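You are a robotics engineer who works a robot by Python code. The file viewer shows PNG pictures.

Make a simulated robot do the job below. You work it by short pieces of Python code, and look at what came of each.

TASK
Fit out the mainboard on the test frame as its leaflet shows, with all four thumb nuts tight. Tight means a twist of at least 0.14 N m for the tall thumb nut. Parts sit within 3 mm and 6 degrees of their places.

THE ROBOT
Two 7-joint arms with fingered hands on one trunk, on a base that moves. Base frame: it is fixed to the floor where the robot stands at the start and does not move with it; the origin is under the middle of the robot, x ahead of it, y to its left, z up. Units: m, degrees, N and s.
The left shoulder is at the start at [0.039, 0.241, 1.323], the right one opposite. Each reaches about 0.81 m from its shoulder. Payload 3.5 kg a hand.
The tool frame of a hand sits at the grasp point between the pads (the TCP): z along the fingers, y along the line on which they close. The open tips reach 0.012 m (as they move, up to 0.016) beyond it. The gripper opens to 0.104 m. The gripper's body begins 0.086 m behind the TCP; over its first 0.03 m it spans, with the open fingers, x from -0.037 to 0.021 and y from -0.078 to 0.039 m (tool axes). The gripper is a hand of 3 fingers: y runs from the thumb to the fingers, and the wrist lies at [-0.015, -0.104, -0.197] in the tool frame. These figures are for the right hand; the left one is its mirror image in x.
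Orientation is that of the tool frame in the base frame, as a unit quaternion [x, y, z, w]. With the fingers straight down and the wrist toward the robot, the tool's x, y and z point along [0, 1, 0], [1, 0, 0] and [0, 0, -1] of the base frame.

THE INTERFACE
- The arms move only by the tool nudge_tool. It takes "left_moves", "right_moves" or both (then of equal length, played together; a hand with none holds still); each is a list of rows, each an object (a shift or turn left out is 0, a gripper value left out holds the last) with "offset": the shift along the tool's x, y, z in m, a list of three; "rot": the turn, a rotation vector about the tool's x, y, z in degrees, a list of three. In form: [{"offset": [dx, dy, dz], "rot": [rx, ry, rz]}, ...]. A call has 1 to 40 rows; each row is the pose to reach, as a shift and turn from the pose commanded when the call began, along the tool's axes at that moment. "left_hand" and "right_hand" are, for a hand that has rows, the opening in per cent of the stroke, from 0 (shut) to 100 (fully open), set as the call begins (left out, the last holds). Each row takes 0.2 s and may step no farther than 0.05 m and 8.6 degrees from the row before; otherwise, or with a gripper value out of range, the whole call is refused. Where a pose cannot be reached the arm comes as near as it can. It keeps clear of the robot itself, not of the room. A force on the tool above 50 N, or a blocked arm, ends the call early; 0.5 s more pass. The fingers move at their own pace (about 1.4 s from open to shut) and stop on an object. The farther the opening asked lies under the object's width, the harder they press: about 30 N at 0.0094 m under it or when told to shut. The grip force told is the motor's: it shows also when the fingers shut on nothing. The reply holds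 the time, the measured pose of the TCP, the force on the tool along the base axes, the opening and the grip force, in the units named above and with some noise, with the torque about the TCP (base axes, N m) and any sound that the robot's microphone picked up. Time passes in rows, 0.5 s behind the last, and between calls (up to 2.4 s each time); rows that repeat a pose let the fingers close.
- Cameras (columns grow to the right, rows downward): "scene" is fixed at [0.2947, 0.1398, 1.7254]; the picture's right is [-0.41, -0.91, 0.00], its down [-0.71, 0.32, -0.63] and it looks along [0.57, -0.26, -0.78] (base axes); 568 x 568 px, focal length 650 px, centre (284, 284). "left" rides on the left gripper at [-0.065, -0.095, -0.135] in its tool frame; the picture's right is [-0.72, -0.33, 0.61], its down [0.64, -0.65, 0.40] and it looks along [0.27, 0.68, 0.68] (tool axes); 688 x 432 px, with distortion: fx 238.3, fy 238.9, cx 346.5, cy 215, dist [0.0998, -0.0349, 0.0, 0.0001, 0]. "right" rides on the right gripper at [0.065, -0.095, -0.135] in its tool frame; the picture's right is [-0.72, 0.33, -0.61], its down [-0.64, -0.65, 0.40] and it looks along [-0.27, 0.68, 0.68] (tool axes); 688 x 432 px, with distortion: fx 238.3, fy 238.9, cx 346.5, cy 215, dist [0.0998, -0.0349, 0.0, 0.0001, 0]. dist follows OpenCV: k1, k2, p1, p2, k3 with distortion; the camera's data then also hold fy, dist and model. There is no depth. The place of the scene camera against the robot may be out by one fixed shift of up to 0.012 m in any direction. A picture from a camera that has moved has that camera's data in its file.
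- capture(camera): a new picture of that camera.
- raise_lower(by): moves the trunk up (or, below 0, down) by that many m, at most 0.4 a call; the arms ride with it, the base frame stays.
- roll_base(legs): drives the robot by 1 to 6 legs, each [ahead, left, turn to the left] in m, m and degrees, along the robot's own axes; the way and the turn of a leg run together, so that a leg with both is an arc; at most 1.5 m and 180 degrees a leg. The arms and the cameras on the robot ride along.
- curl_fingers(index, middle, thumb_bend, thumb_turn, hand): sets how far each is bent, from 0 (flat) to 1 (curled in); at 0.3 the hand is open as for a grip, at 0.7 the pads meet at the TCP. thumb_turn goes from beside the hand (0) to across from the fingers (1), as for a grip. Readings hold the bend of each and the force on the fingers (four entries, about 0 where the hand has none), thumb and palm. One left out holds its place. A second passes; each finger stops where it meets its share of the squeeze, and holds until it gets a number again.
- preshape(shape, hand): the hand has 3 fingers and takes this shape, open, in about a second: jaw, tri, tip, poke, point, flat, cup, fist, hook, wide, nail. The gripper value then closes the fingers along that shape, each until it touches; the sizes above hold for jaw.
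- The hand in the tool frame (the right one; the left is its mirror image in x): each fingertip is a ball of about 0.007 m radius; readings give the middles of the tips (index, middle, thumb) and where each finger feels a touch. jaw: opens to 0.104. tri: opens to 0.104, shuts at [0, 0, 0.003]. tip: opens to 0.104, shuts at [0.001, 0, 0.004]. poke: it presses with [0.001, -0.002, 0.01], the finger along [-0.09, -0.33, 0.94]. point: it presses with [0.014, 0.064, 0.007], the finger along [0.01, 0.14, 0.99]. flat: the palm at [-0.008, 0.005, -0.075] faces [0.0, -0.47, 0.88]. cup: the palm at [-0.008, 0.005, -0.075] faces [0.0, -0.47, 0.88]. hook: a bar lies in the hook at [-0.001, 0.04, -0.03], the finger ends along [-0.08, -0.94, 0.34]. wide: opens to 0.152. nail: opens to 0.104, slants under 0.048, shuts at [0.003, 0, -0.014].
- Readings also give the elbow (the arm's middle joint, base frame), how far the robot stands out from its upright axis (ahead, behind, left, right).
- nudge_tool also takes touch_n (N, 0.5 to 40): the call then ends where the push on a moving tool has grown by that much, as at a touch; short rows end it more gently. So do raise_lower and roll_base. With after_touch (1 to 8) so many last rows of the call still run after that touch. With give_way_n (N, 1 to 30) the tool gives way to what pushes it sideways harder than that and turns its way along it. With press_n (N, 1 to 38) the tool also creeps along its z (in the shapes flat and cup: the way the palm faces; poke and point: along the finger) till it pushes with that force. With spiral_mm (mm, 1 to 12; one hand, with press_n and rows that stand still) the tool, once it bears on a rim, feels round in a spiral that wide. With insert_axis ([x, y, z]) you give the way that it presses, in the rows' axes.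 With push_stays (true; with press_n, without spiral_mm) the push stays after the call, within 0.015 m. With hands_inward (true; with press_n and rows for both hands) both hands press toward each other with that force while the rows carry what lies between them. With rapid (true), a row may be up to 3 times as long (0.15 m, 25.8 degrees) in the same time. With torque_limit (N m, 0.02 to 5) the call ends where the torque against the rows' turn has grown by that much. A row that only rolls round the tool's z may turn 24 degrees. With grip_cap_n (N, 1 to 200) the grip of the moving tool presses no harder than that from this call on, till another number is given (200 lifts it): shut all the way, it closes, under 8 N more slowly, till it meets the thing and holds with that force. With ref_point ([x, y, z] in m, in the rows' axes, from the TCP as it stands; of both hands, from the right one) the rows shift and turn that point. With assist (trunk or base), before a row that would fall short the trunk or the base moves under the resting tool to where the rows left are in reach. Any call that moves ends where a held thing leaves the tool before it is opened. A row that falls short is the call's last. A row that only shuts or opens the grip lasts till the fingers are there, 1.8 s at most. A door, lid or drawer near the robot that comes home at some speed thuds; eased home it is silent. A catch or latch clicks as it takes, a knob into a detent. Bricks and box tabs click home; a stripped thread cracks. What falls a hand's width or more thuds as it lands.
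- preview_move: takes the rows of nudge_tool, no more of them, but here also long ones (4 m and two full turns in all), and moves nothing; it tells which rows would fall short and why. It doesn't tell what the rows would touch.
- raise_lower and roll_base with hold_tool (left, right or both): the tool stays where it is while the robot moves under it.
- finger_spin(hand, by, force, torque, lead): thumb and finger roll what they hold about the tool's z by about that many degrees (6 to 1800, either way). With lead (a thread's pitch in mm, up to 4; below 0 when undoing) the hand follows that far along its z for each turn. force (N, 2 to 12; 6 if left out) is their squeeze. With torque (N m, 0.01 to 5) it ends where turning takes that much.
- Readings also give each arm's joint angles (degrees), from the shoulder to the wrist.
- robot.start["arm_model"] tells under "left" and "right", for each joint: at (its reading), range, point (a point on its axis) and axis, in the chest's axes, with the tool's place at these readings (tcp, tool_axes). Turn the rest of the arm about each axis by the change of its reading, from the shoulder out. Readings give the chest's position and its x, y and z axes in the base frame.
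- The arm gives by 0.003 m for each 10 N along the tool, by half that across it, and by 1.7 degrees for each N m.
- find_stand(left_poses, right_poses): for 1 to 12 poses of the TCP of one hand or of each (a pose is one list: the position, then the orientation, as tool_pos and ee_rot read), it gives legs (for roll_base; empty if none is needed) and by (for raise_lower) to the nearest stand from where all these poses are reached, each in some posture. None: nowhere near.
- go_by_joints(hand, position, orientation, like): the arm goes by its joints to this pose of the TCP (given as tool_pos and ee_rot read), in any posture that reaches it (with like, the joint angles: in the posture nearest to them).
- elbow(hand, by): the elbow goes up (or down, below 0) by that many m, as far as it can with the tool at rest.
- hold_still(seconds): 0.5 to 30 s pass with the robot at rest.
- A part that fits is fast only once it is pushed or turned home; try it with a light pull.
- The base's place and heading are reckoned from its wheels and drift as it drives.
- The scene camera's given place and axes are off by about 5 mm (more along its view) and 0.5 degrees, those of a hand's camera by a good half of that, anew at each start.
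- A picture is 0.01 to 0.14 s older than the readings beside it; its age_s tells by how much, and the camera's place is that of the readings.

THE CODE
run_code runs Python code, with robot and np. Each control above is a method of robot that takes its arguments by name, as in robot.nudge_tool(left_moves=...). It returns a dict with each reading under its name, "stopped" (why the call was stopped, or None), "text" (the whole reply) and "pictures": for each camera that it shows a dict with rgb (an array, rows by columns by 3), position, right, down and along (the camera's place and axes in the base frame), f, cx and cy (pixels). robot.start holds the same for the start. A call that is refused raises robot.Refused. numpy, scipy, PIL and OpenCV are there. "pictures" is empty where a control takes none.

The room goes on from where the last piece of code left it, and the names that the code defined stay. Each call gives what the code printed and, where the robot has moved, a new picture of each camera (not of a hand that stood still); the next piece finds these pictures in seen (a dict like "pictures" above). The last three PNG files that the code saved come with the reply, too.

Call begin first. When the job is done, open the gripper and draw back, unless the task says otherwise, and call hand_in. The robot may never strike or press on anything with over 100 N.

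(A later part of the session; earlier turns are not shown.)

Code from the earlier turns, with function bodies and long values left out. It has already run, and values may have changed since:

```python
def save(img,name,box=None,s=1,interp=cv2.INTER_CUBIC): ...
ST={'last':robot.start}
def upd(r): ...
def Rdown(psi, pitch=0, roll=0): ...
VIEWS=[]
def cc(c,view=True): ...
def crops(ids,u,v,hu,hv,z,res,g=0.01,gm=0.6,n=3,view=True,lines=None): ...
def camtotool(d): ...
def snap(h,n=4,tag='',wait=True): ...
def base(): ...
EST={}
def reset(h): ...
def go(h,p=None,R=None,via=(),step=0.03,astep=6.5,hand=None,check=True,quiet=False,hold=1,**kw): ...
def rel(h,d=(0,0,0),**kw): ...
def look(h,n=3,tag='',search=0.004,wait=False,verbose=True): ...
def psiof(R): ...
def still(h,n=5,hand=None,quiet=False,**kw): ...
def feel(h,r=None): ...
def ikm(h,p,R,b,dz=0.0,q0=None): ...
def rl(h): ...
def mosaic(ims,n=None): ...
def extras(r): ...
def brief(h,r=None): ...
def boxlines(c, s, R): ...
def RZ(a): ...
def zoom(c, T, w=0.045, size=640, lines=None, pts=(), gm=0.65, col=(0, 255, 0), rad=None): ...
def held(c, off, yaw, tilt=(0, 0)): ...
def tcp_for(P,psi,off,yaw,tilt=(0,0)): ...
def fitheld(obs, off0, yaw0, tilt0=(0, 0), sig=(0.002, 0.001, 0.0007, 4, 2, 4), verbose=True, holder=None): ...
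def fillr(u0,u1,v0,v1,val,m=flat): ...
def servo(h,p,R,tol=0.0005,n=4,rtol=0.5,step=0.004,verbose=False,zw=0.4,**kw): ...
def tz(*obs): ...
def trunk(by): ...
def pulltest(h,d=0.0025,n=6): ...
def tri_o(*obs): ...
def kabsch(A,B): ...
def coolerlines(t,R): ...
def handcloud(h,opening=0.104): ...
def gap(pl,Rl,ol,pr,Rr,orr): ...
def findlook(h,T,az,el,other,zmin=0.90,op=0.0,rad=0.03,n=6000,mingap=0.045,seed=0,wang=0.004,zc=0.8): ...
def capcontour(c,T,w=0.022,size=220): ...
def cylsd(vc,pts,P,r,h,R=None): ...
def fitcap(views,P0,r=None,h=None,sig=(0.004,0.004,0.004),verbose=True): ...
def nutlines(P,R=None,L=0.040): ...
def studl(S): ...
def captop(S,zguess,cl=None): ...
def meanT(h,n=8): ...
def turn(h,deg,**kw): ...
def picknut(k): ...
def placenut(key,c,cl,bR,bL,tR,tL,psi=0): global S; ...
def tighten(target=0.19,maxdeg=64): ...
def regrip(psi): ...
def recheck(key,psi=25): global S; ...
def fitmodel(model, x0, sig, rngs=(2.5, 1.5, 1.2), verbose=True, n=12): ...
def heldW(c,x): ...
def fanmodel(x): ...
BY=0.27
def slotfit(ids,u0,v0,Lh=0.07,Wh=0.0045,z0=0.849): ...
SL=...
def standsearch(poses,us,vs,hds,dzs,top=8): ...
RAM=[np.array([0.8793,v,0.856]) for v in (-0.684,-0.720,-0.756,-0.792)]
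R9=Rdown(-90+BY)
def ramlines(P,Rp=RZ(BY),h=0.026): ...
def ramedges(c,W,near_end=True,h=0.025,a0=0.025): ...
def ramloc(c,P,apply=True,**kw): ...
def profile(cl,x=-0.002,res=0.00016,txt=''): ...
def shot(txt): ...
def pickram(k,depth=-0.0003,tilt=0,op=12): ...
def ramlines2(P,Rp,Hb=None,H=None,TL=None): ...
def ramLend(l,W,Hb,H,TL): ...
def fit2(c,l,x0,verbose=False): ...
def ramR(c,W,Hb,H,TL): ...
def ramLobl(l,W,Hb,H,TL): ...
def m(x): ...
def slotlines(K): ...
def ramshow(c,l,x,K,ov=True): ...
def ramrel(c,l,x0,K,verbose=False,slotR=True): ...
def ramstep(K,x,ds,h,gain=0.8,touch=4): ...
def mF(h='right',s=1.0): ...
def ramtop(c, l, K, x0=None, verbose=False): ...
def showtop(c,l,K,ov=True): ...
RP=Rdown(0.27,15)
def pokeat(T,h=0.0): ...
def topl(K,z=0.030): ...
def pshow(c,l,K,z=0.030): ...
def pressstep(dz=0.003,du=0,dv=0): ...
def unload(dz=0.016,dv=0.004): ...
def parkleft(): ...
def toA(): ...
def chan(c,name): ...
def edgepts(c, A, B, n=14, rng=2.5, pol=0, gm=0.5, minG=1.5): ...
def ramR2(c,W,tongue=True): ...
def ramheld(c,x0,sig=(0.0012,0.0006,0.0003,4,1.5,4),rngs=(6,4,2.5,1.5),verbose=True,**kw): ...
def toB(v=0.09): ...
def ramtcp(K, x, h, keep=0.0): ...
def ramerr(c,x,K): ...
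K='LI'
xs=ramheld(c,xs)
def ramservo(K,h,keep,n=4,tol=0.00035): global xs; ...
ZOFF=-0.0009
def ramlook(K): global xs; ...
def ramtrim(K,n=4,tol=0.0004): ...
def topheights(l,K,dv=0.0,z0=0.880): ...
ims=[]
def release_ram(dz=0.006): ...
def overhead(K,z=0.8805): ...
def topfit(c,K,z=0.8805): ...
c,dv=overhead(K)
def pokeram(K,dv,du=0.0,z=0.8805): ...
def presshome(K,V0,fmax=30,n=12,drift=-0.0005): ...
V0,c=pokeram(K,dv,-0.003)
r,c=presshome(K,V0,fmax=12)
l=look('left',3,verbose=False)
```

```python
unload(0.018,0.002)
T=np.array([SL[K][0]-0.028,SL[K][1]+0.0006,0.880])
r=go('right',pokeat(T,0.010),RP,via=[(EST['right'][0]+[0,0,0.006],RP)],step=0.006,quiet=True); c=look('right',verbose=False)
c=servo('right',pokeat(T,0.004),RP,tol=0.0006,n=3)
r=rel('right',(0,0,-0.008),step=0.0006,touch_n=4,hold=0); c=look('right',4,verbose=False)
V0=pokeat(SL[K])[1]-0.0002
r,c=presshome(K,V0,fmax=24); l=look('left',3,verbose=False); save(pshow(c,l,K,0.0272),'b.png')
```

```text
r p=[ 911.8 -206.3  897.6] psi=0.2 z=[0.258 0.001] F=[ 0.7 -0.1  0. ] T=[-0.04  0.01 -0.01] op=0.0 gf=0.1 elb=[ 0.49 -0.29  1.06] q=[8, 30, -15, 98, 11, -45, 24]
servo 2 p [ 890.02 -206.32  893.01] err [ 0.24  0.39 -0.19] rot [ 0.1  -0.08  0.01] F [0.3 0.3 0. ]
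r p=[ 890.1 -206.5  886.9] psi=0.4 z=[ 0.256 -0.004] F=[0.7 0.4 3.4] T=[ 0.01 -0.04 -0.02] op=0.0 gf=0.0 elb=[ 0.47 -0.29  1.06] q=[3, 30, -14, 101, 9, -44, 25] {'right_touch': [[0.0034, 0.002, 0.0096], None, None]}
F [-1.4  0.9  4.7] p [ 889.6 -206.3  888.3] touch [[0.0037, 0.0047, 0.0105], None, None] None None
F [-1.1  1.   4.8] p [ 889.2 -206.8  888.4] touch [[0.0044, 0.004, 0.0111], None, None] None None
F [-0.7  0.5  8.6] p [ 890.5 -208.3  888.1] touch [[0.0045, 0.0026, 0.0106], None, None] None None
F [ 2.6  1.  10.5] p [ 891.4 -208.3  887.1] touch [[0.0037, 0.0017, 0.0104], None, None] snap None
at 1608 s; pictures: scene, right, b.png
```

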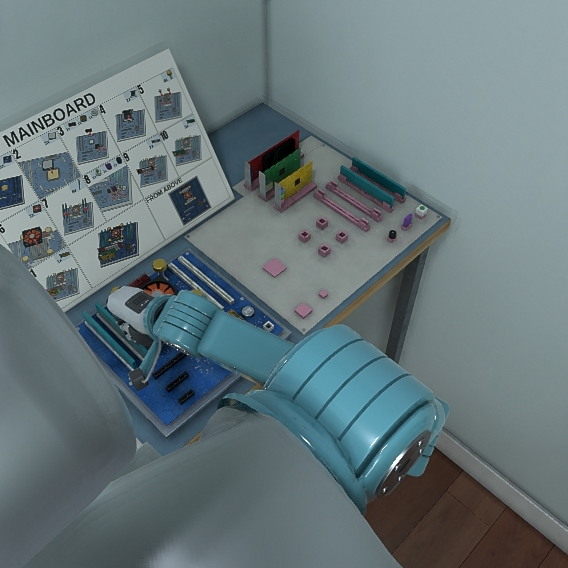

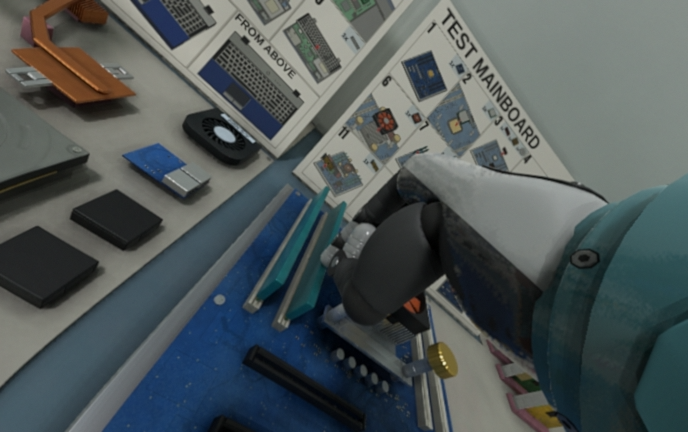

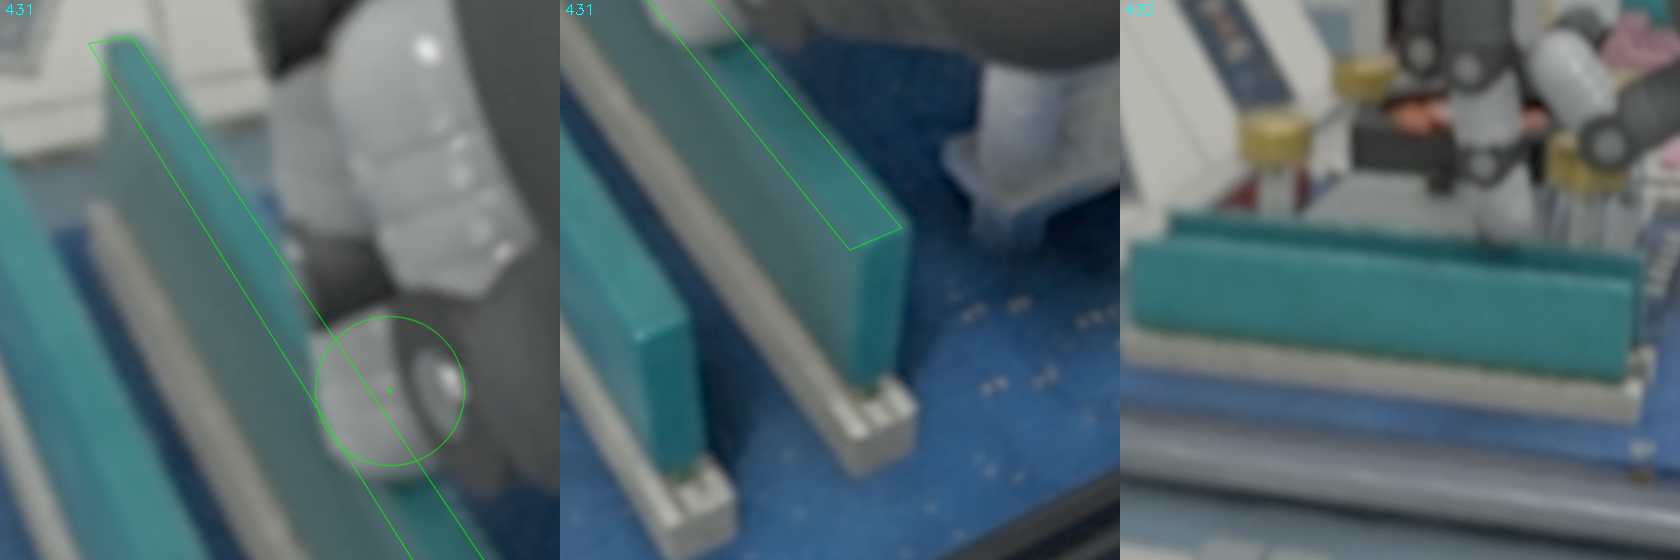

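```python
def pressat(K,du,dv=0.0,fmax=13,z=0.878,n=8):
    T=np.array([SL[K][0]+du,SL[K][1]+dv,z])
    r=go('right',pokeat(T,0.010),RP,via=[(EST['right'][0]+[0,0,0.006],RP)],step=0.008,quiet=True); c=look('right',verbose=False)
    c=servo('right',pokeat(T,0.004),RP,tol=0.0006,n=3)
    r=rel('right',(0,0,-0.008),step=0.0006,touch_n=4,hold=0,quiet=True); c=look('right',4,verbose=False)
    return presshome(K,pokeat(SL[K])[1]+0.0003,fmax=fmax,n=n)
unload(0.016,0.001)
r,c=pressat(K,0.03,-0.001,fmax=13); l=look('left',3,verbose=False); save(pshow(c,l,K,0.0272),'b.png')
```

```text
r p=[ 887.5 -207.5  896. ] psi=0.4 z=[ 0.252 -0.008] F=[ 0.   0.6 -0.2] T=[0.01 0.02 0.02] op=0.0 gf=0.1 elb=[ 0.47 -0.3   1.06] q=[3, 31, -13, 103, 10, -46, 25]
servo 2 p [ 947.74 -208.21  891.6 ] err [-0.04  0.1   0.4 ] rot [ 0.1  -0.08 -0.  ] F [ 0.2  0.2 -0.5]
r p=[ 947.4 -208.2  888.1] psi=0.4 z=[ 0.254 -0.004] F=[0.2 0.  0.9] T=[-0.02 -0.02  0.  ] op=0.0 gf=0.0 elb=[ 0.52 -0.28  1.06] q=[15, 28, -17, 88, 13, -42, 21] STOP stopped in row 12 (right hand): touch {'right_touch': [[0.0051, 0.0051, 0.0127], None, None]}
F [-0.2 -0.1  0. ] p [ 947.5 -206.6  887.5] touch [[0.0043, 0.0024, 0.0102], None, None] None None
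F [-1.4  0.4  5.3] p [ 947.5 -206.4  887.1] touch [[0.0044, 0.0031, 0.011], None, None] None None
F [-1.2  0.7  7.6] p [ 947.1 -206.8  886.6] touch [[0.0039, 0.0042, 0.0116], None, None] None None
F [-1.7  1.5 12.4] p [ 947.8 -207.3  885.6] touch [[0.0046, 0.004, 0.0104], None, None] None None
F [-3.8  2.  17.1] p [ 948.4 -207.   886.1] touch [[0.0036, 0.0032, 0.0106], None, None] None None
at 1625 s; pictures: scene, right, b.png
```

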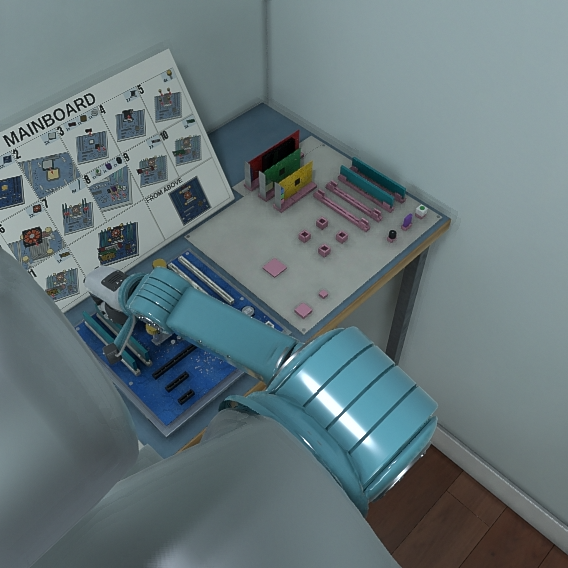

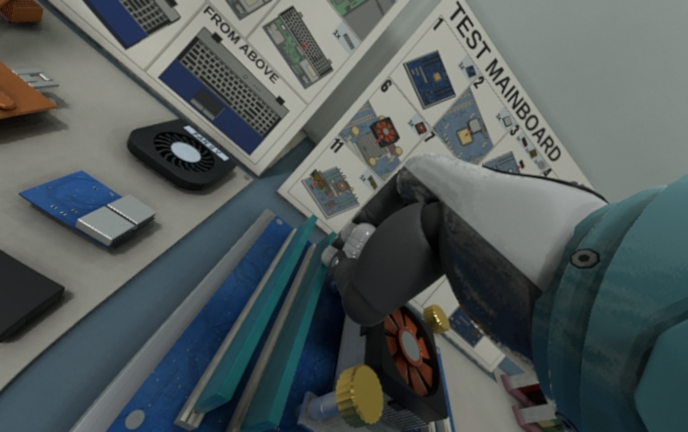

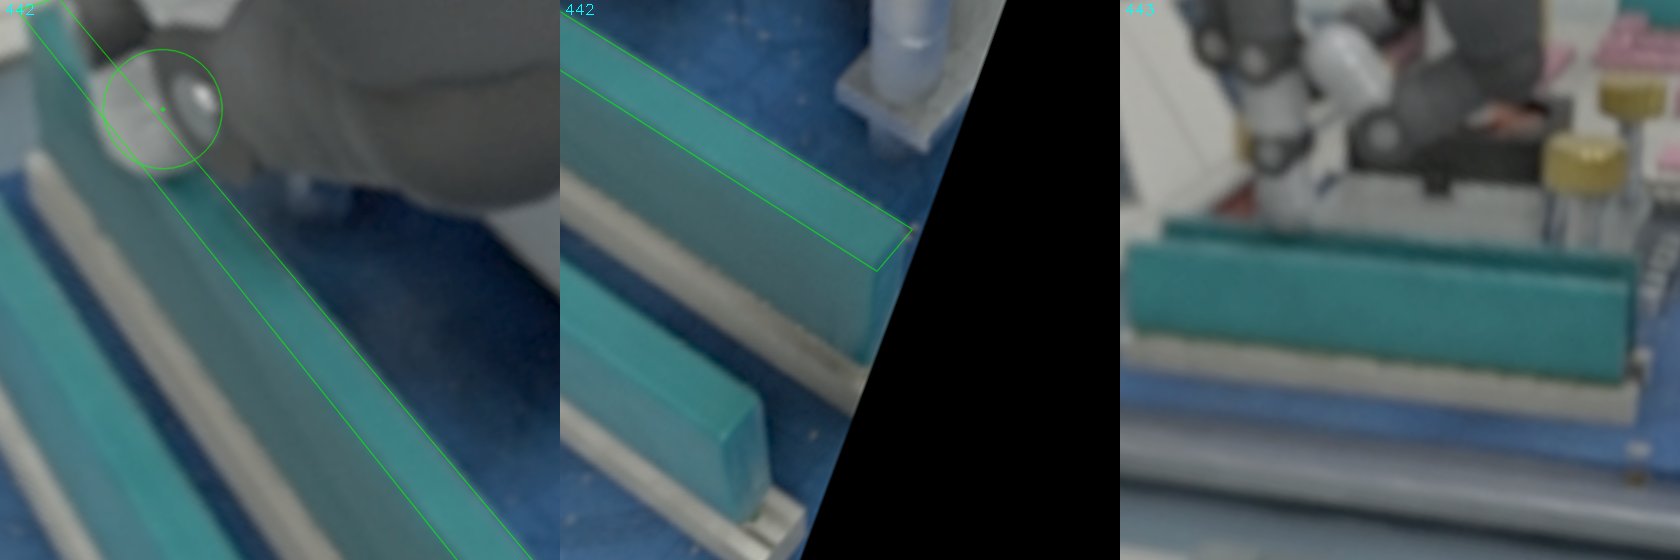

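```python
unload(0.022,0.001)
r=rel('right',(0,0,0.05),step=0.012,quiet=True)
toA()
r=upd(robot.preshape(shape='tip',hand='right')); r=still('right',6,hand=12,grip_cap_n=15,quiet=True); c=look('right',verbose=False); print(brief('right',r))
if r['right_elbow'][2]>1.12: r=upd(robot.elbow(hand='right',by=-0.1)); reset('right'); c=look('right',verbose=False)
r=go('right',[0.89,-0.54,0.95],Rdown(-45)); c=look('right'); print(ST['last']['stands out'])
c,x=pickram(2,depth=-0.001)
save(mosaic([zoom(c,RAM[2]-[0,0,0.01],0.08,900,ramlines(RAM[2]+x[:3]))]),'a.png')
```

```text
r p=[ 946.3 -209.7  898.2] psi=0.2 z=[ 0.252 -0.005] F=[ 0.8 -0.4 -0.3] T=[0.01 0.01 0.  ] op=0.0 gf=0.0 elb=[ 0.52 -0.28  1.07] q=[15, 28, -17, 90, 13, -44, 21]
base [ 0.412 -0.193 -0.232] None [0.541, 0.24, 0.563, 0.518] {}
locate 445 r [35, 61] inl 90 med 0.14 dTCP mm [ 2.49  3.76 -0.74] drot [ 0.07 -0.09  0.25]
[ 0.4137 -0.1916  0.0193]
r p=[ 901.9 -397.6  958.5] psi=-9.5 z=[ 0.001 -0.002] F=[ 0.2  0.5 -0.4] T=[ 0.02 -0.03  0.01] op=12.4 gf=0.1 elb=[ 0.57 -0.54  1.06] q=[22, 22, -27, 108, 6, -86, 39] meanF=[ 0.  -0.  -0.1]
r p=[ 886.7 -538.1  949.7] psi=-45.4 z=[-0.008 -0.002] F=[ 0.2 -0.2  0.3] T=[0. 0. 0.] op=12.4 gf=0.0 elb=[ 0.55 -0.55  1.06] q=[18, 25, -13, 105, -3, -95, 57]
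locate 447 r [4, 20] inl 19 med 0.15 dTCP mm [-0.85 -1.77  0.1 ] drot [ 0.   -0.15 -0.01]
  vis p [ 887.54 -538.96  949.96] est err [ 0.85 -0.13 -0.12] psi -45.40 [-0.001  0.001]
[0.517, 0.24, 0.563, 0.432]
edges (n,med,mad): [(8, 0.07, 0.0), (8, -0.07, 0.06), (8, -0.01, 0.25), (8, -0.08, 0.06), (8, -0.01, 0.06), (8, 0.16, 0.0)]
stick seen at [-0.31  1.33 -2.1 ] yaw 0.12
edges (n,med,mad): [(8, 0.13, 0.18), (8, -0.06, 0.0), (8, -0.24, 0.06), (8, 0.13, 0.19)]
stick seen at [-0.01  0.16 -0.02] yaw 0.15
r p=[ 880.9 -754.5  854.8] psi=-89.8 z=[-0.002 -0.002] F=[1.3 1.2 0.4] T=[ 0.02 -0.02 -0.01] op=12.4 gf=0.0 elb=[ 0.6  -0.57  1.1 ] q=[30, 26, 0, 55, -13, -77, 80]
edges (n,med,mad): [(8, 0.02, 0.06), (8, 0.02, 0.0), (8, -0.09, 0.12), (8, 0.04, 0.13)]
stick seen at [-0.27  0.74 -0.09] yaw 0.15
edges (n,med,mad): [(8, 0.06, 0.06), (8, -0.06, 0.06), (8, -0.06, 0.13), (7, 0.06, 0.13)]
stick seen at [-0.42  0.6  -0.07] yaw 0.13
edges (n,med,mad): [(8, 0.06, 0.06), (8, -0.07, 0.13), (8, -0.47, 0.12), (8, 0.22, 0.06)]
stick seen at [ 0.76 -0.32  0.03] yaw 0.16
err [-0.6018  0.2697  0.067 ]
at 1653 s; pictures: scene, right, left, a.png
```

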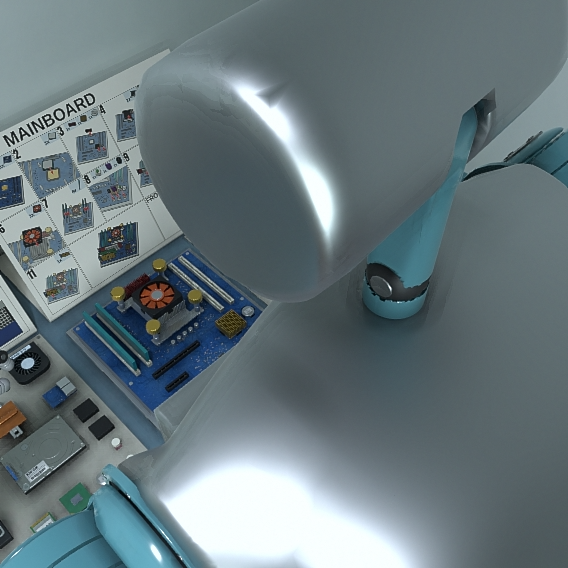

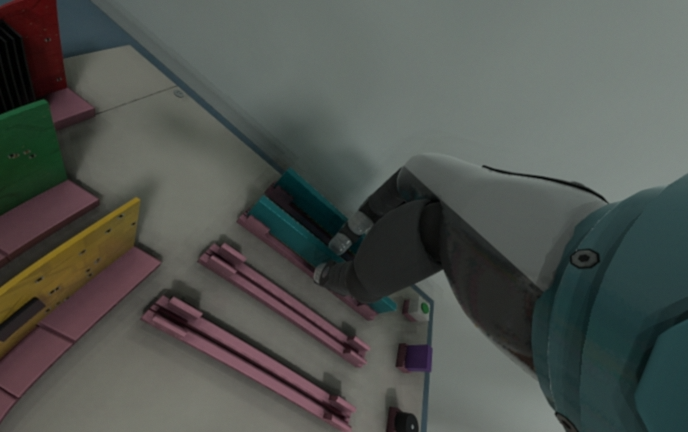

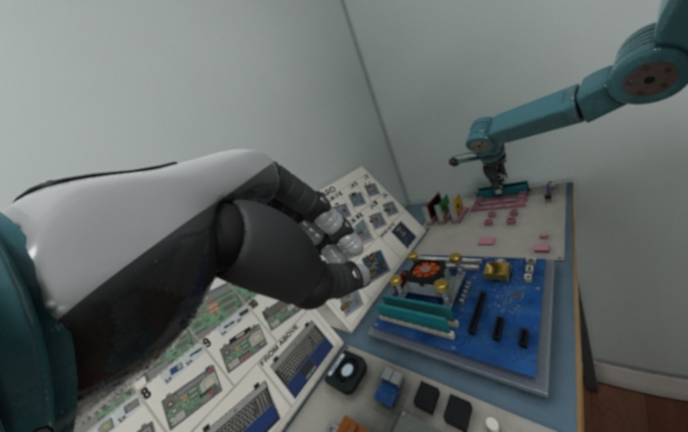

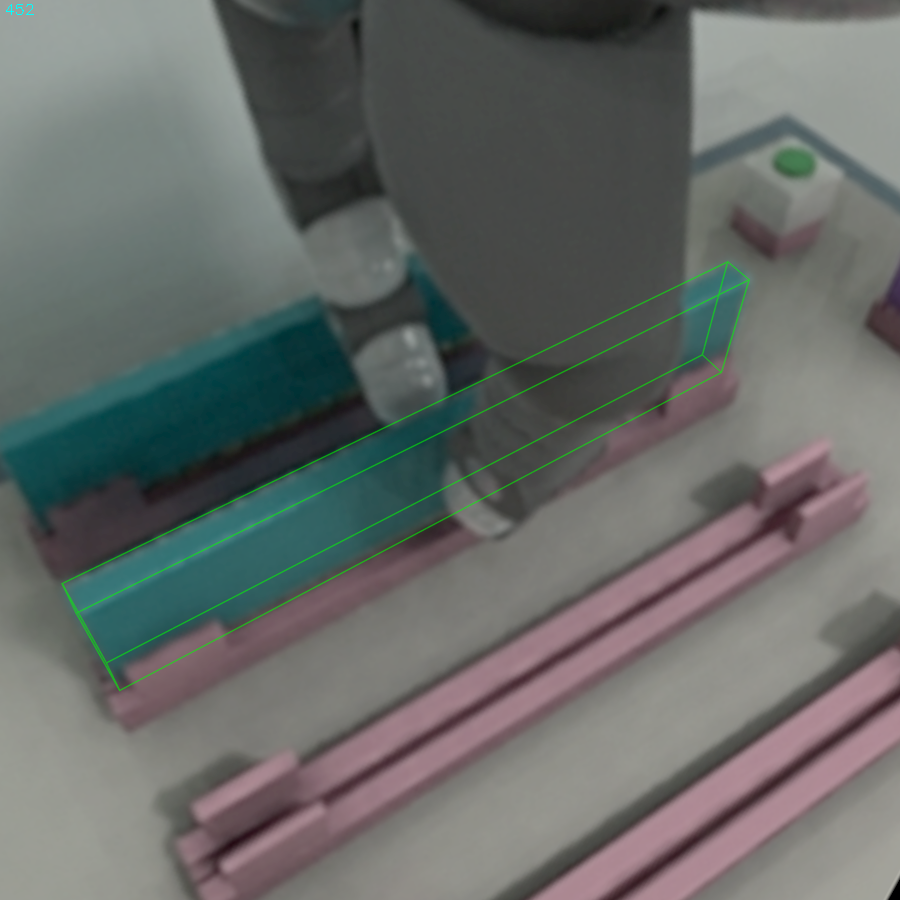

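```python
def liftram(k,tilt=0):
    global xs,ZOFF
    r=still('right',7,hand=0,grip_cap_n=15); cg=look('right',verbose=False); x=ramloc(cg,RAM[k],near_end=False,apply=False)
    p,R=camtotool(cc(cg)); off=R.inv().apply(RAM[k]+x[:3]-p); print(off*1e3)
    r=rel('right',(0,0,0.016),step=0.002,touch_n=6,hold=0); assert not r['stopped']
    r=go('right',[0.88,-0.50,0.96],Rdown(-65),via=[([0.879,RAM[k][1]+0.006,0.90],EST['right'][1]),([0.879,RAM[k][1]+0.03,0.94],R9)],step=0.02,quiet=True); c=look('right',4,verbose=False)
    xs=ramheld(c,np.r_[off[0],0.0004,off[2],92,0,3]); ZOFF=xs[2]
    P,Rp=held(c,xs[:3],xs[3],xs[4:]); return zoom(c,P-[0,0,0.012],0.08,900,ramlines2(P,Rp))
r=rel('right',(0.0005,0.0005,0),step=0.001,quiet=True)
save(liftram(2),'b.png')
c=toB(-0.07); xs=ramheld(c,xs)
K='RI'; p,R=ramtcp(K,xs,0.055,2.0); print(p,psiof(R),ikm('right',p,R,base(),0,ST['last']['right_joint angles']))
r=go('right',p,R,via=[([p[0],p[1],0.965],R)],step=0.02); c,e=ramlook(K)
p,R=ramtcp(K,xs,0.012,2.0); r=go('right',p,R,step=0.004,touch_n=4,hold=0); c,e=ramlook(K)
save(ramshow(c,None,xs,K),'a.png')
```

```text
r p=[ 878.  -754.9  853.9] psi=-89.9 z=[-0.003 -0.004] F=[-2.3  0.3  0.7] T=[ 0.03  0.01 -0.01] op=3.8 gf=15.3 elb=[ 0.6  -0.57  1.1 ] q=[30, 26, 0, 55, -13, -77, 80] {'right_touch': [[0.0035, 0.004, 0.0029], None, [0.0009, -0.0016, 0.0034]]} meanF=[-1.1  0.3  0.2]
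  tips [[2.4, 7.5, 5.1], [-9.4, -3.5, -58.6], [1.8, -6.8, 3.1]] ff [12.3, 0.1, 0.0, 0.0, 12.8, 0.0]
edges (n,med,mad): [(8, 0.04, 0.06), (8, -0.08, 0.0), (8, -0.02, 0.19), (8, 0.05, 0.13)]
stick seen at [ 0.88 -1.56  0.19] yaw 0.02
[ 0.8484  1.6695 -1.1842]
r p=[ 879.5 -755.2  870.4] psi=-89.8 z=[-0.002 -0.002] F=[ 0.5 -0.4 -0.4] T=[ 0.04 -0.01  0.01] op=3.4 gf=15.0 elb=[ 0.6  -0.57  1.1 ] q=[29, 27, 0, 59, -12, -80, 78] {'right_touch': [[0.0047, 0.0034, 0.0034], None, [0.0025, -0.0021, 0.0021]]}
edges (n,med,mad): [(8, 0.01, 0.06), (8, 0.01, 0.12), (8, 0.07, 0.06), (8, 0.01, 0.06), (8, 0.42, 0.06), (8, -0.2, 0.19), (8, 0.12, 0.0), (8, -0.06, 0.06), (8, -0.07, 0.06), (8, 0.12, 0.0)]
grip [ 2.52  1.44 -1.35] [93.39  2.48  4.65]
base [ 0.397 -0.069 -0.181] None [0.507, 0.24, 0.562, 0.368] {'right_touch': [[0.0034, 0.0039, 0.003], None, [0.0032, -0.0017, 0.0037]]}
locate 455 r [20, 28] inl 45 med 0.18 dTCP mm [ 0.75 -1.53  0.36] drot [-0.04 -0.09  0.11]
[ 0.3969 -0.0716 -0.0681]
edges (n,med,mad): [(1, -0.36, 0.0), 0, 0, 0, 0, 0, 0, 0, (1, 0.13, 0.0), (4, -0.17, 0.68)]
grip [ 2.58  1.94 -1.45] [94.22  3.01  6.56]
[ 0.9176 -0.3536  0.9353] -93.82796598081059 {'err': 0.0, 'marg': 7, 'q': [41, -6, -6, 61, -43, -108, 91], 'elb': [0.64, -0.28, 1.11]}
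r p=[ 916.9 -354.6  934.2] psi=-93.4 z=[-0.062 -0.075] F=[ 0.2 -0.2 -0.6] T=[-0.01 -0.04  0.01] op=4.1 gf=15.2 elb=[ 0.65 -0.3   1.11] q=[41, -1, -15, 61, -32, -111, 95] {'right_touch': [[0.0021, 0.0043, 0.003], None, [0.0016, -0.0024, 0.0029]]}
grip [ 2.03  1.58 -1.33] [86.4   4.3   4.54]
  far [-1.31 -8.82 55.57] near [-0.26  6.78 52.99] lean(+v) 0.34
r p=[ 918.3 -354.7  892.9] psi=-86.6 z=[-0.077 -0.046] F=[-0.  -1.3  0. ] T=[ 0.05 -0.02  0.04] op=4.1 gf=15.0 elb=[ 0.64 -0.3   1.1 ] q=[39, 0, -15, 57, -30, -102, 92] {'right_touch': [[0.0013, 0.0041, 0.0034], None, [0.0013, -0.0018, 0.0027]]}
grip [ 2.05  1.53 -1.35] [90.97  3.86  5.13]
  far [ 0.05  4.75 12.36] near [ 0.32 -3.28 13.44] lean(+v) -2.48
at 1670 s; pictures: scene, right, left, b.png, a.png
```

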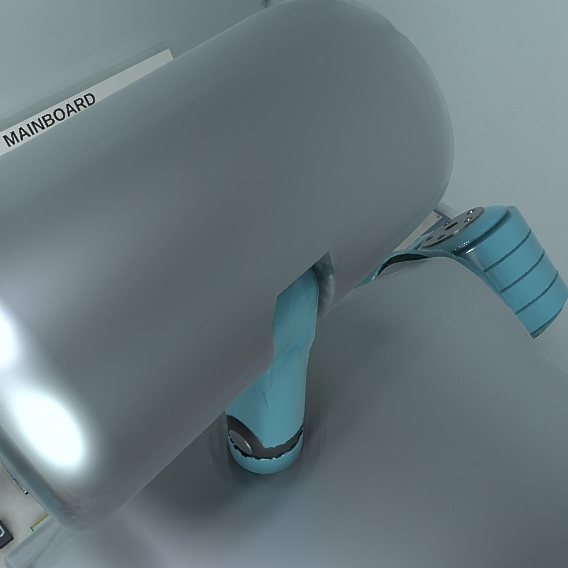

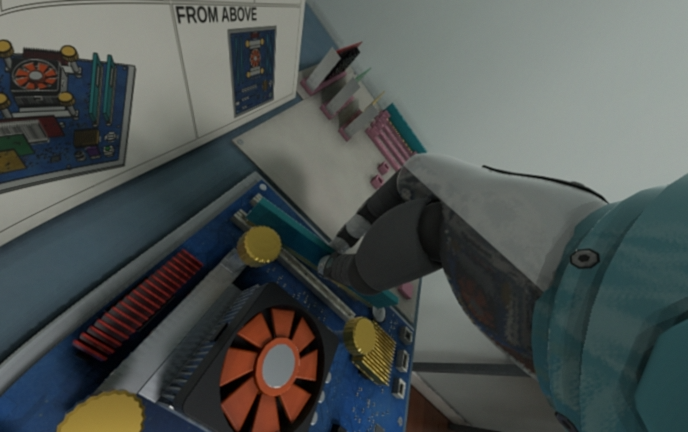

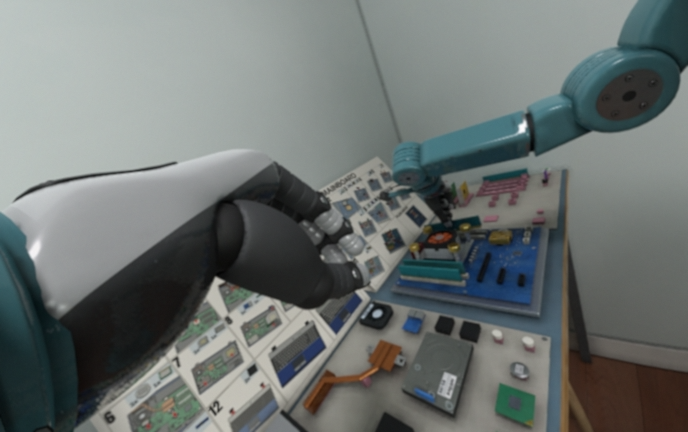

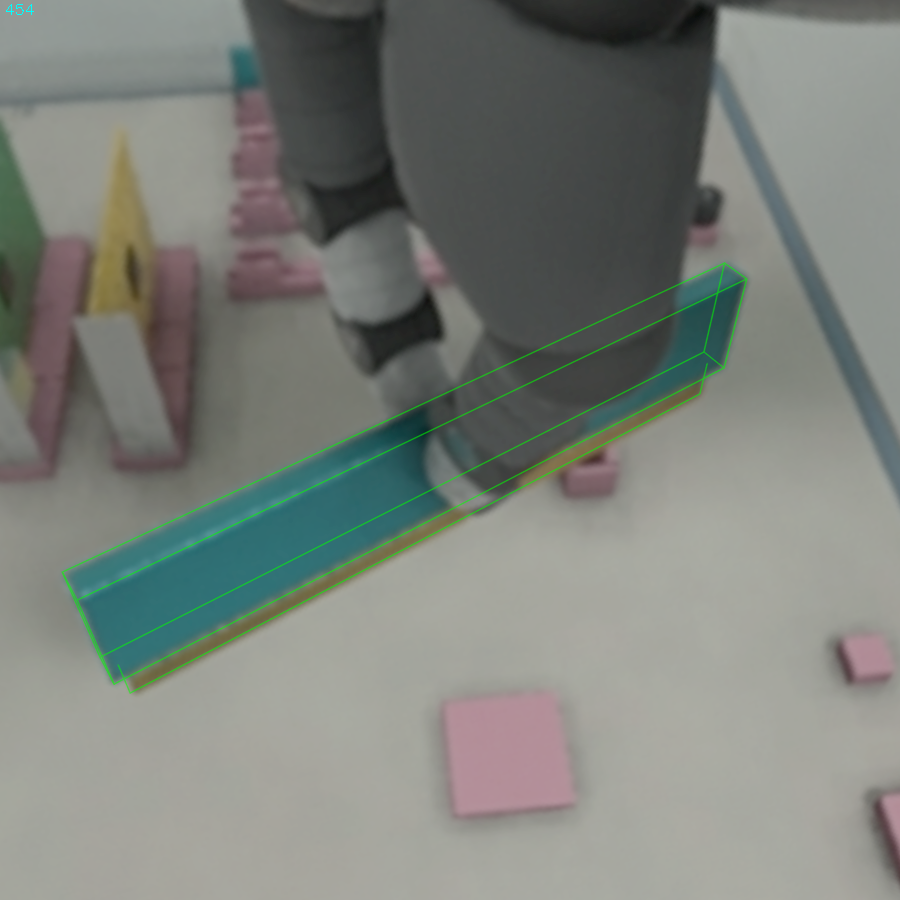

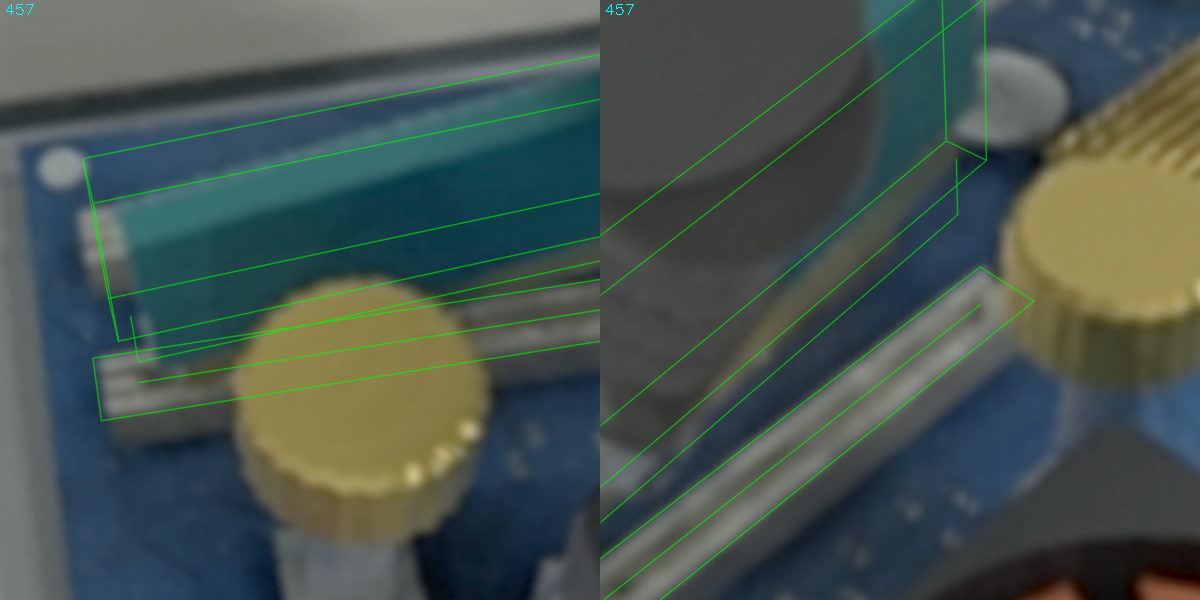

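```python
r=rel('right',(0,0,0.04),step=0.006); c=look('right',4)
P=EST['right'][0]
save(mosaic([zoom(VIEWS[i],camtotool(cc(VIEWS[i]))[0]-[0,0,0.012],0.085,800) for i in (454,455,456,c['id'])],2),'a.png')
```

```text
r p=[ 917.7 -355.8  933. ] psi=-86.2 z=[-0.077 -0.046] F=[ 0.2 -0.6 -0.8] T=[-0.02  0.02  0.  ] op=4.1 gf=14.8 elb=[ 0.64 -0.31  1.1 ] q=[39, 0, -15, 66, -30, -109, 87] {'right_touch': [[0.0002, 0.0038, 0.003], None, [0.0013, -0.0019, 0.0037]]}
locate 458 r [15, 18] inl 31 med 0.16 dTCP mm [ 1.97  0.88 -0.3 ] drot [-0.04 -0.06 -0.01]
  vis p [ 917.64 -354.65  933.27] est err [0.81 0.66 0.11] psi -86.17 [-0.0738 -0.0499]
at 1672 s; pictures: scene, right, a.png
```

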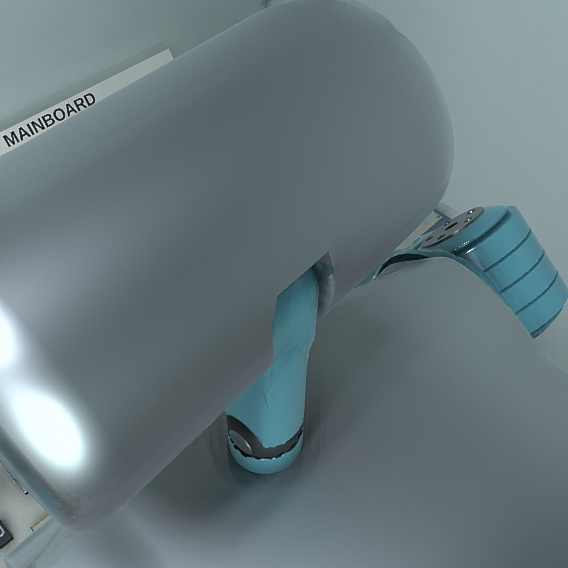

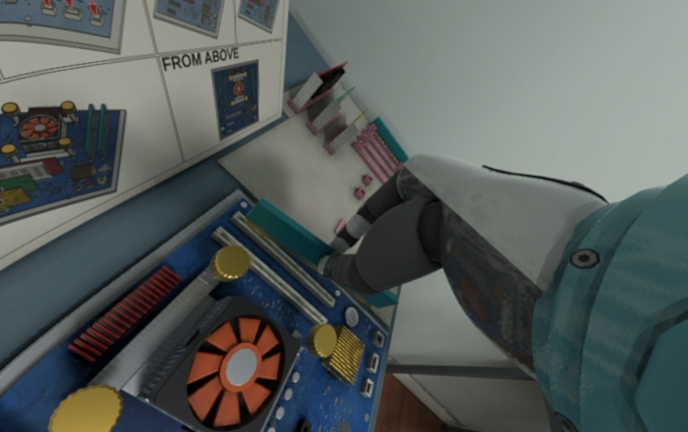

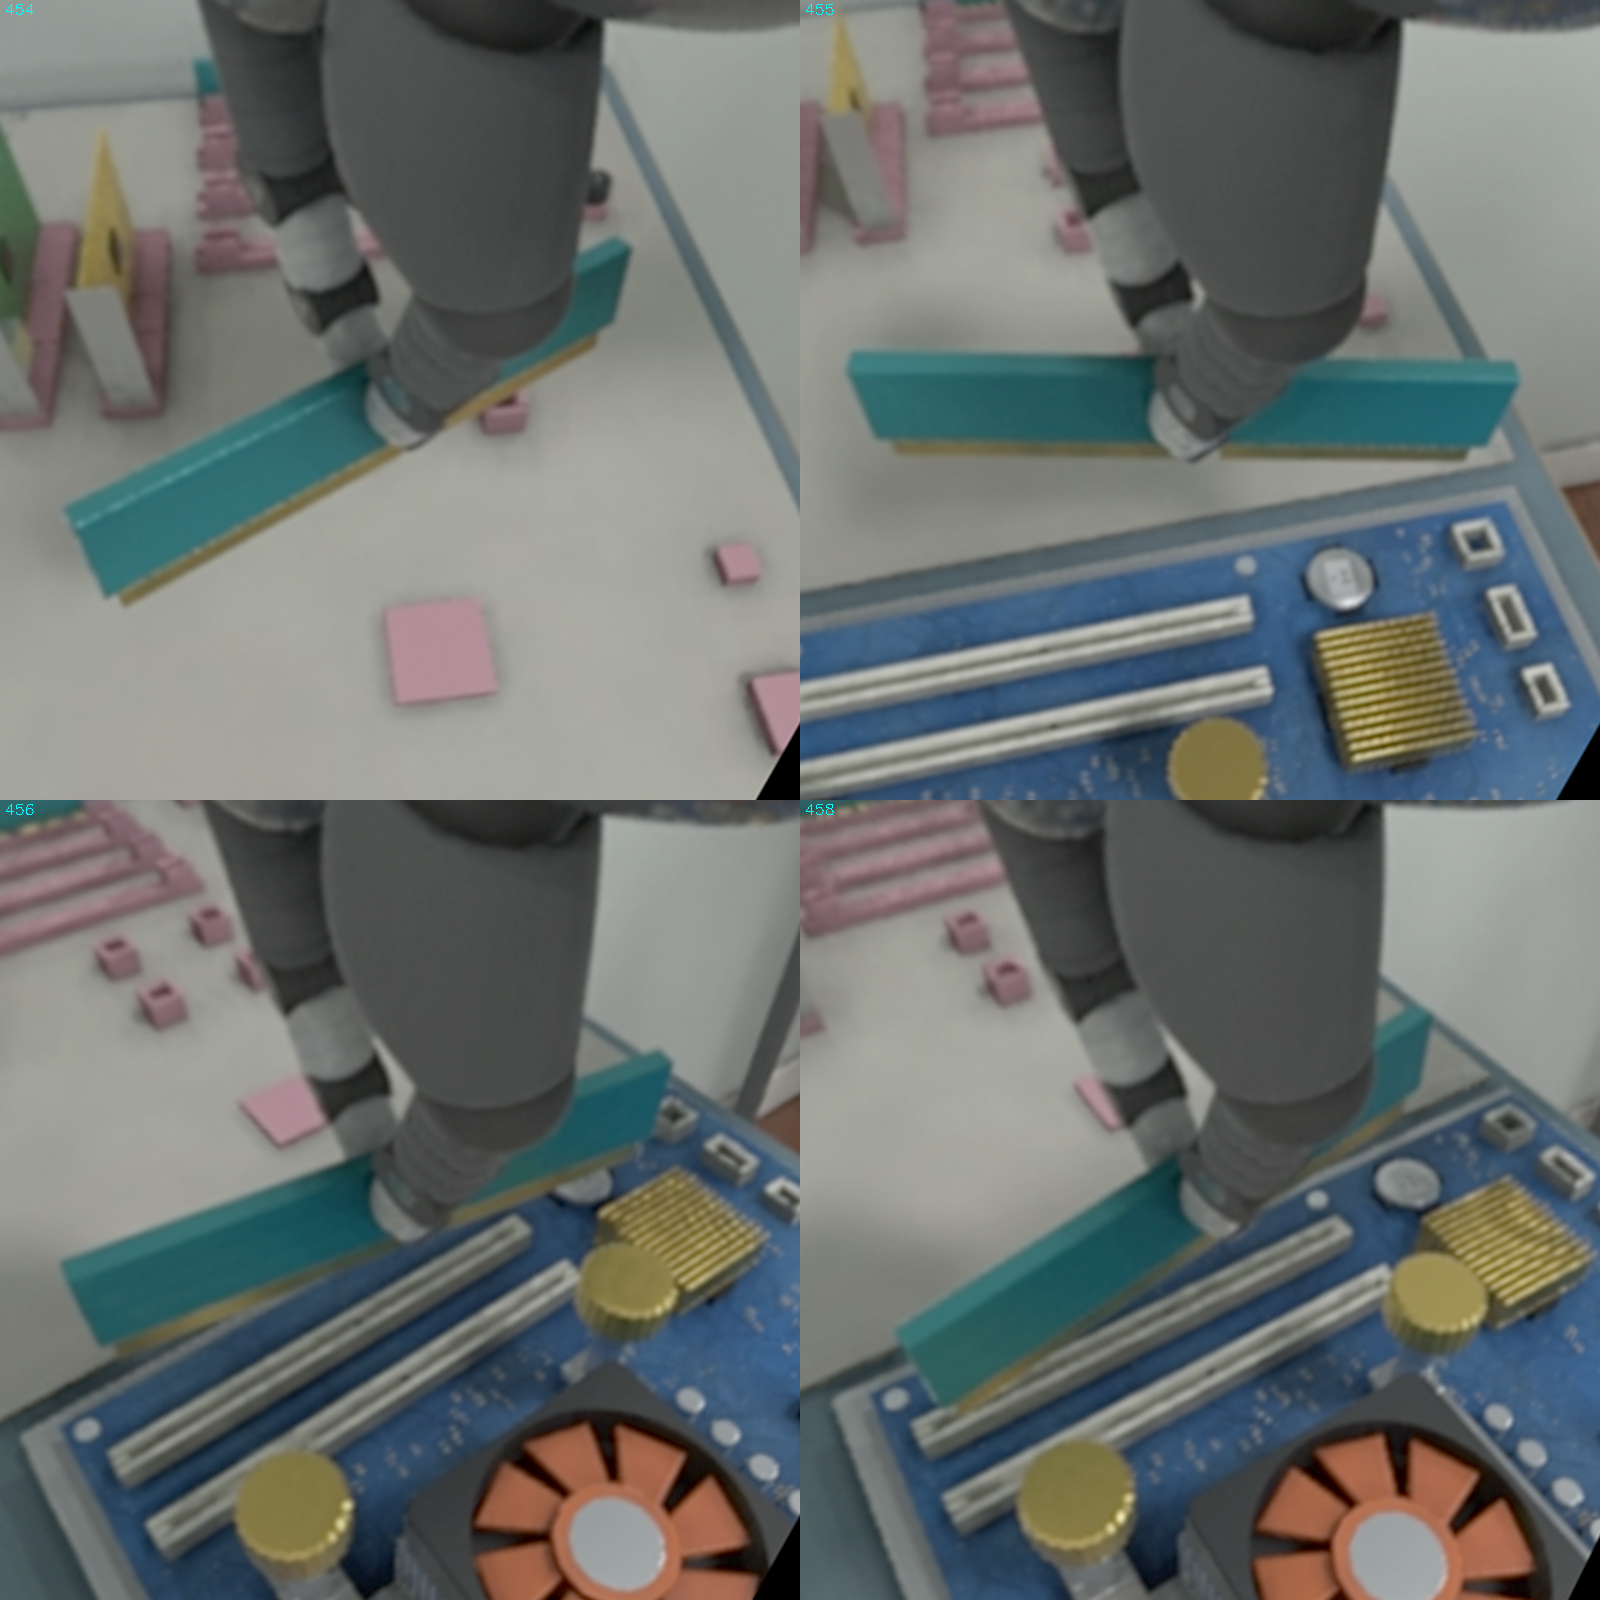

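```python
feel('right'); ims=[]
for k in range(4):
    r=upd(robot.hold_still(seconds=0.5)); c=snap('right',1,wait=False); P=EST['right'][0]
    ims.append(zoom(c,P-[0,0,0.012],0.085,400)); print(np.round(np.array(r['right_fingertips'])*1e3,1).tolist(),r['right_finger forces'],r['right_opening'],r['right_grasp_force'],r.get('right_touch'))
save(mosaic(ims,4),'a.png')
```

```text
tips [[0.5, 8.1, 2.7], [-8.2, -1.8, -58.8], [-0.7, -6.7, 3.0]] ff [13.7, 0.1, 0.0, 0.1, 13.8, 0.0]
[[0.5, 8.1, 2.7], [-8.2, -1.8, -58.8], [-0.7, -6.7, 3.0]] [13.7, 0.1, 0.0, 0.0, 13.7, 0.1] 0.0041 14.9 [[0.0019, 0.0039, 0.0024], None, [0.0008, -0.0021, 0.0037]]
[[0.5, 8.1, 2.7], [-8.2, -1.8, -58.8], [-0.7, -6.7, 3.0]] [13.7, 0.0, 0.1, 0.0, 13.7, 0.1] 0.0041 15.0 [[0.0006, 0.004, 0.0028], None, [0.0007, -0.0023, 0.0035]]
[[0.5, 8.1, 2.7], [-8.2, -1.8, -58.8], [-0.7, -6.7, 3.0]] [13.5, 0.1, 0.0, 0.0, 13.4, 0.0] 0.0042 14.3 [[0.0008, 0.0033, 0.0027], None, [0.0007, -0.0025, 0.0023]]
[[0.5, 8.1, 2.7], [-8.2, -1.8, -58.8], [0.9, -7.1, 2.9]] [13.4, 0.0, 0.1, 0.0, 13.4, 0.0] 0.0042 15.0 [[0.0007, 0.0043, 0.0029], None, [0.0015, -0.0022, 0.0035]]
at 1674 s; pictures: scene, a.png
```

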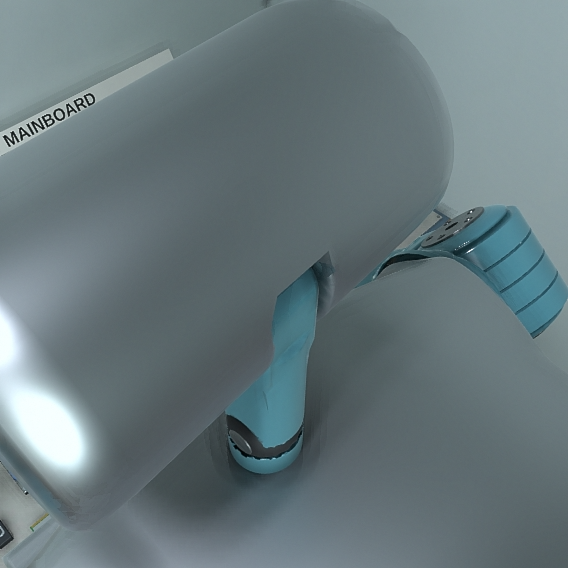

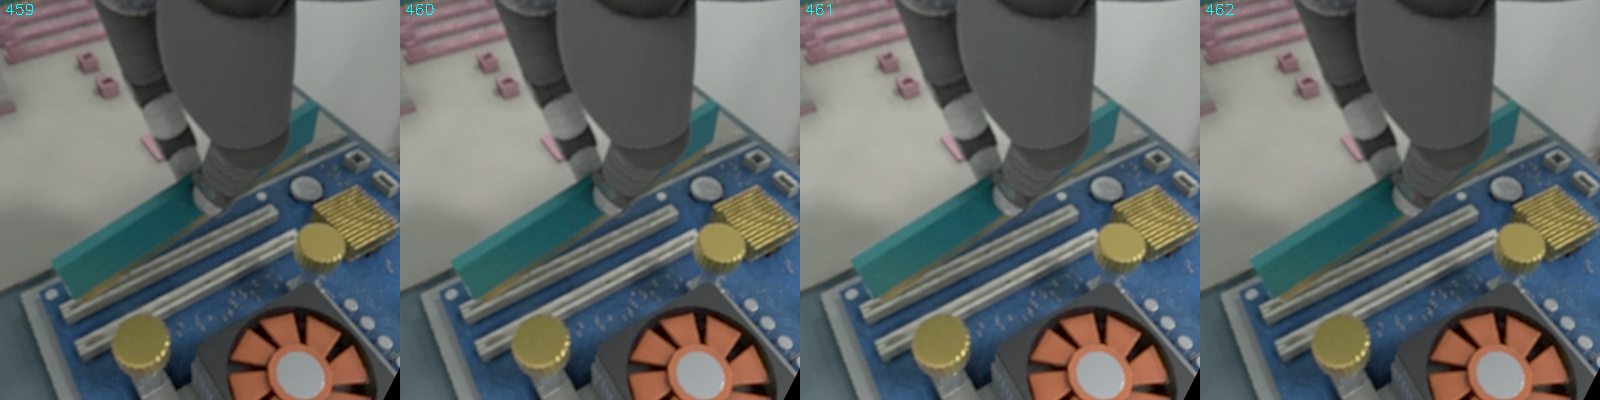

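```python
def ramfind(c,x0,yaws=(-24,-16,-8,0,8,16)):
    best=None
    for dy in yaws:
        x=x0.copy(); x[3]=92+dy
        x=fitmodel(lambda x: ramR2(c,heldW(c,x)),x,(0.0012,0.0006,0.0003,6,2.5,4),n=6,rngs=(7,4,2),verbose=False)
        sc=sum(len(edgepts(e[0],e[1],e[2],6,1.0,e[3])) for e in ramR2(c,heldW(c,x)))
        if best is None or sc>best[0]: best=(sc,x)
    print('score',best[0],np.round(best[1][:3]*1e3,2),np.round(best[1][3:],2)); return best[1]
c=look('right',4,verbose=False); xs=ramfind(c,np.r_[0.002,0.0012,ZOFF,92,2,4]); c,e=ramlook(K)
for h in (0.05,0.04,0.03):
    p,R=ramtcp(K,xs,h,2.0); r=go('right',p,R,step=0.004,astep=2,touch_n=4,hold=2,quiet=True); c=look('right',3,verbose=False); xs=ramfind(c,np.r_[xs[:2],ZOFF,xs[3:]],yaws=(xs[3]-92-6,xs[3]-92,xs[3]-92+6)); c,e=ramlook(K)
P,Rp=held(c,xs[:3],xs[3],xs[4:]); save(zoom(c,P-[0,0,0.02],0.08,900,ramlines2(P,Rp)),'a.png')
```

```text
score 58 [ 0.55  1.06 -1.4 ] [92.8  -0.45  2.9 ]
grip [ 0.52  1.08 -1.42] [92.83 -0.39  3.03]
  far [-4.8   5.67 47.92] near [-3.69 -7.26 57.86] lean(+v) -0.19
score 56 [ 0.49  1.15 -1.36] [92.73 -0.57  3.05]
grip [ 0.37  1.19 -1.35] [92.7  -0.63  3.15]
  far [-0.25  0.45 49.31] near [-0.25  1.09 49.35] lean(+v) -2.23
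score 56 [ 0.28  1.25 -1.34] [92.84 -0.52  3.47]
grip [ 0.31  1.26 -1.31] [92.78 -0.57  3.44]
  far [ 0.34  0.49 40.31] near [ 0.34  0.96 40.23] lean(+v) -2.46
score 54 [ 0.32  1.19 -1.4 ] [92.85 -0.53  3.76]
grip [ 0.5   1.13 -1.47] [92.73 -0.65  3.74]
  far [-0.06 -0.16 30.7 ] near [-0.06 -0.68 30.57] lean(+v) -2.10
at 1678 s; pictures: scene, right, a.png
```

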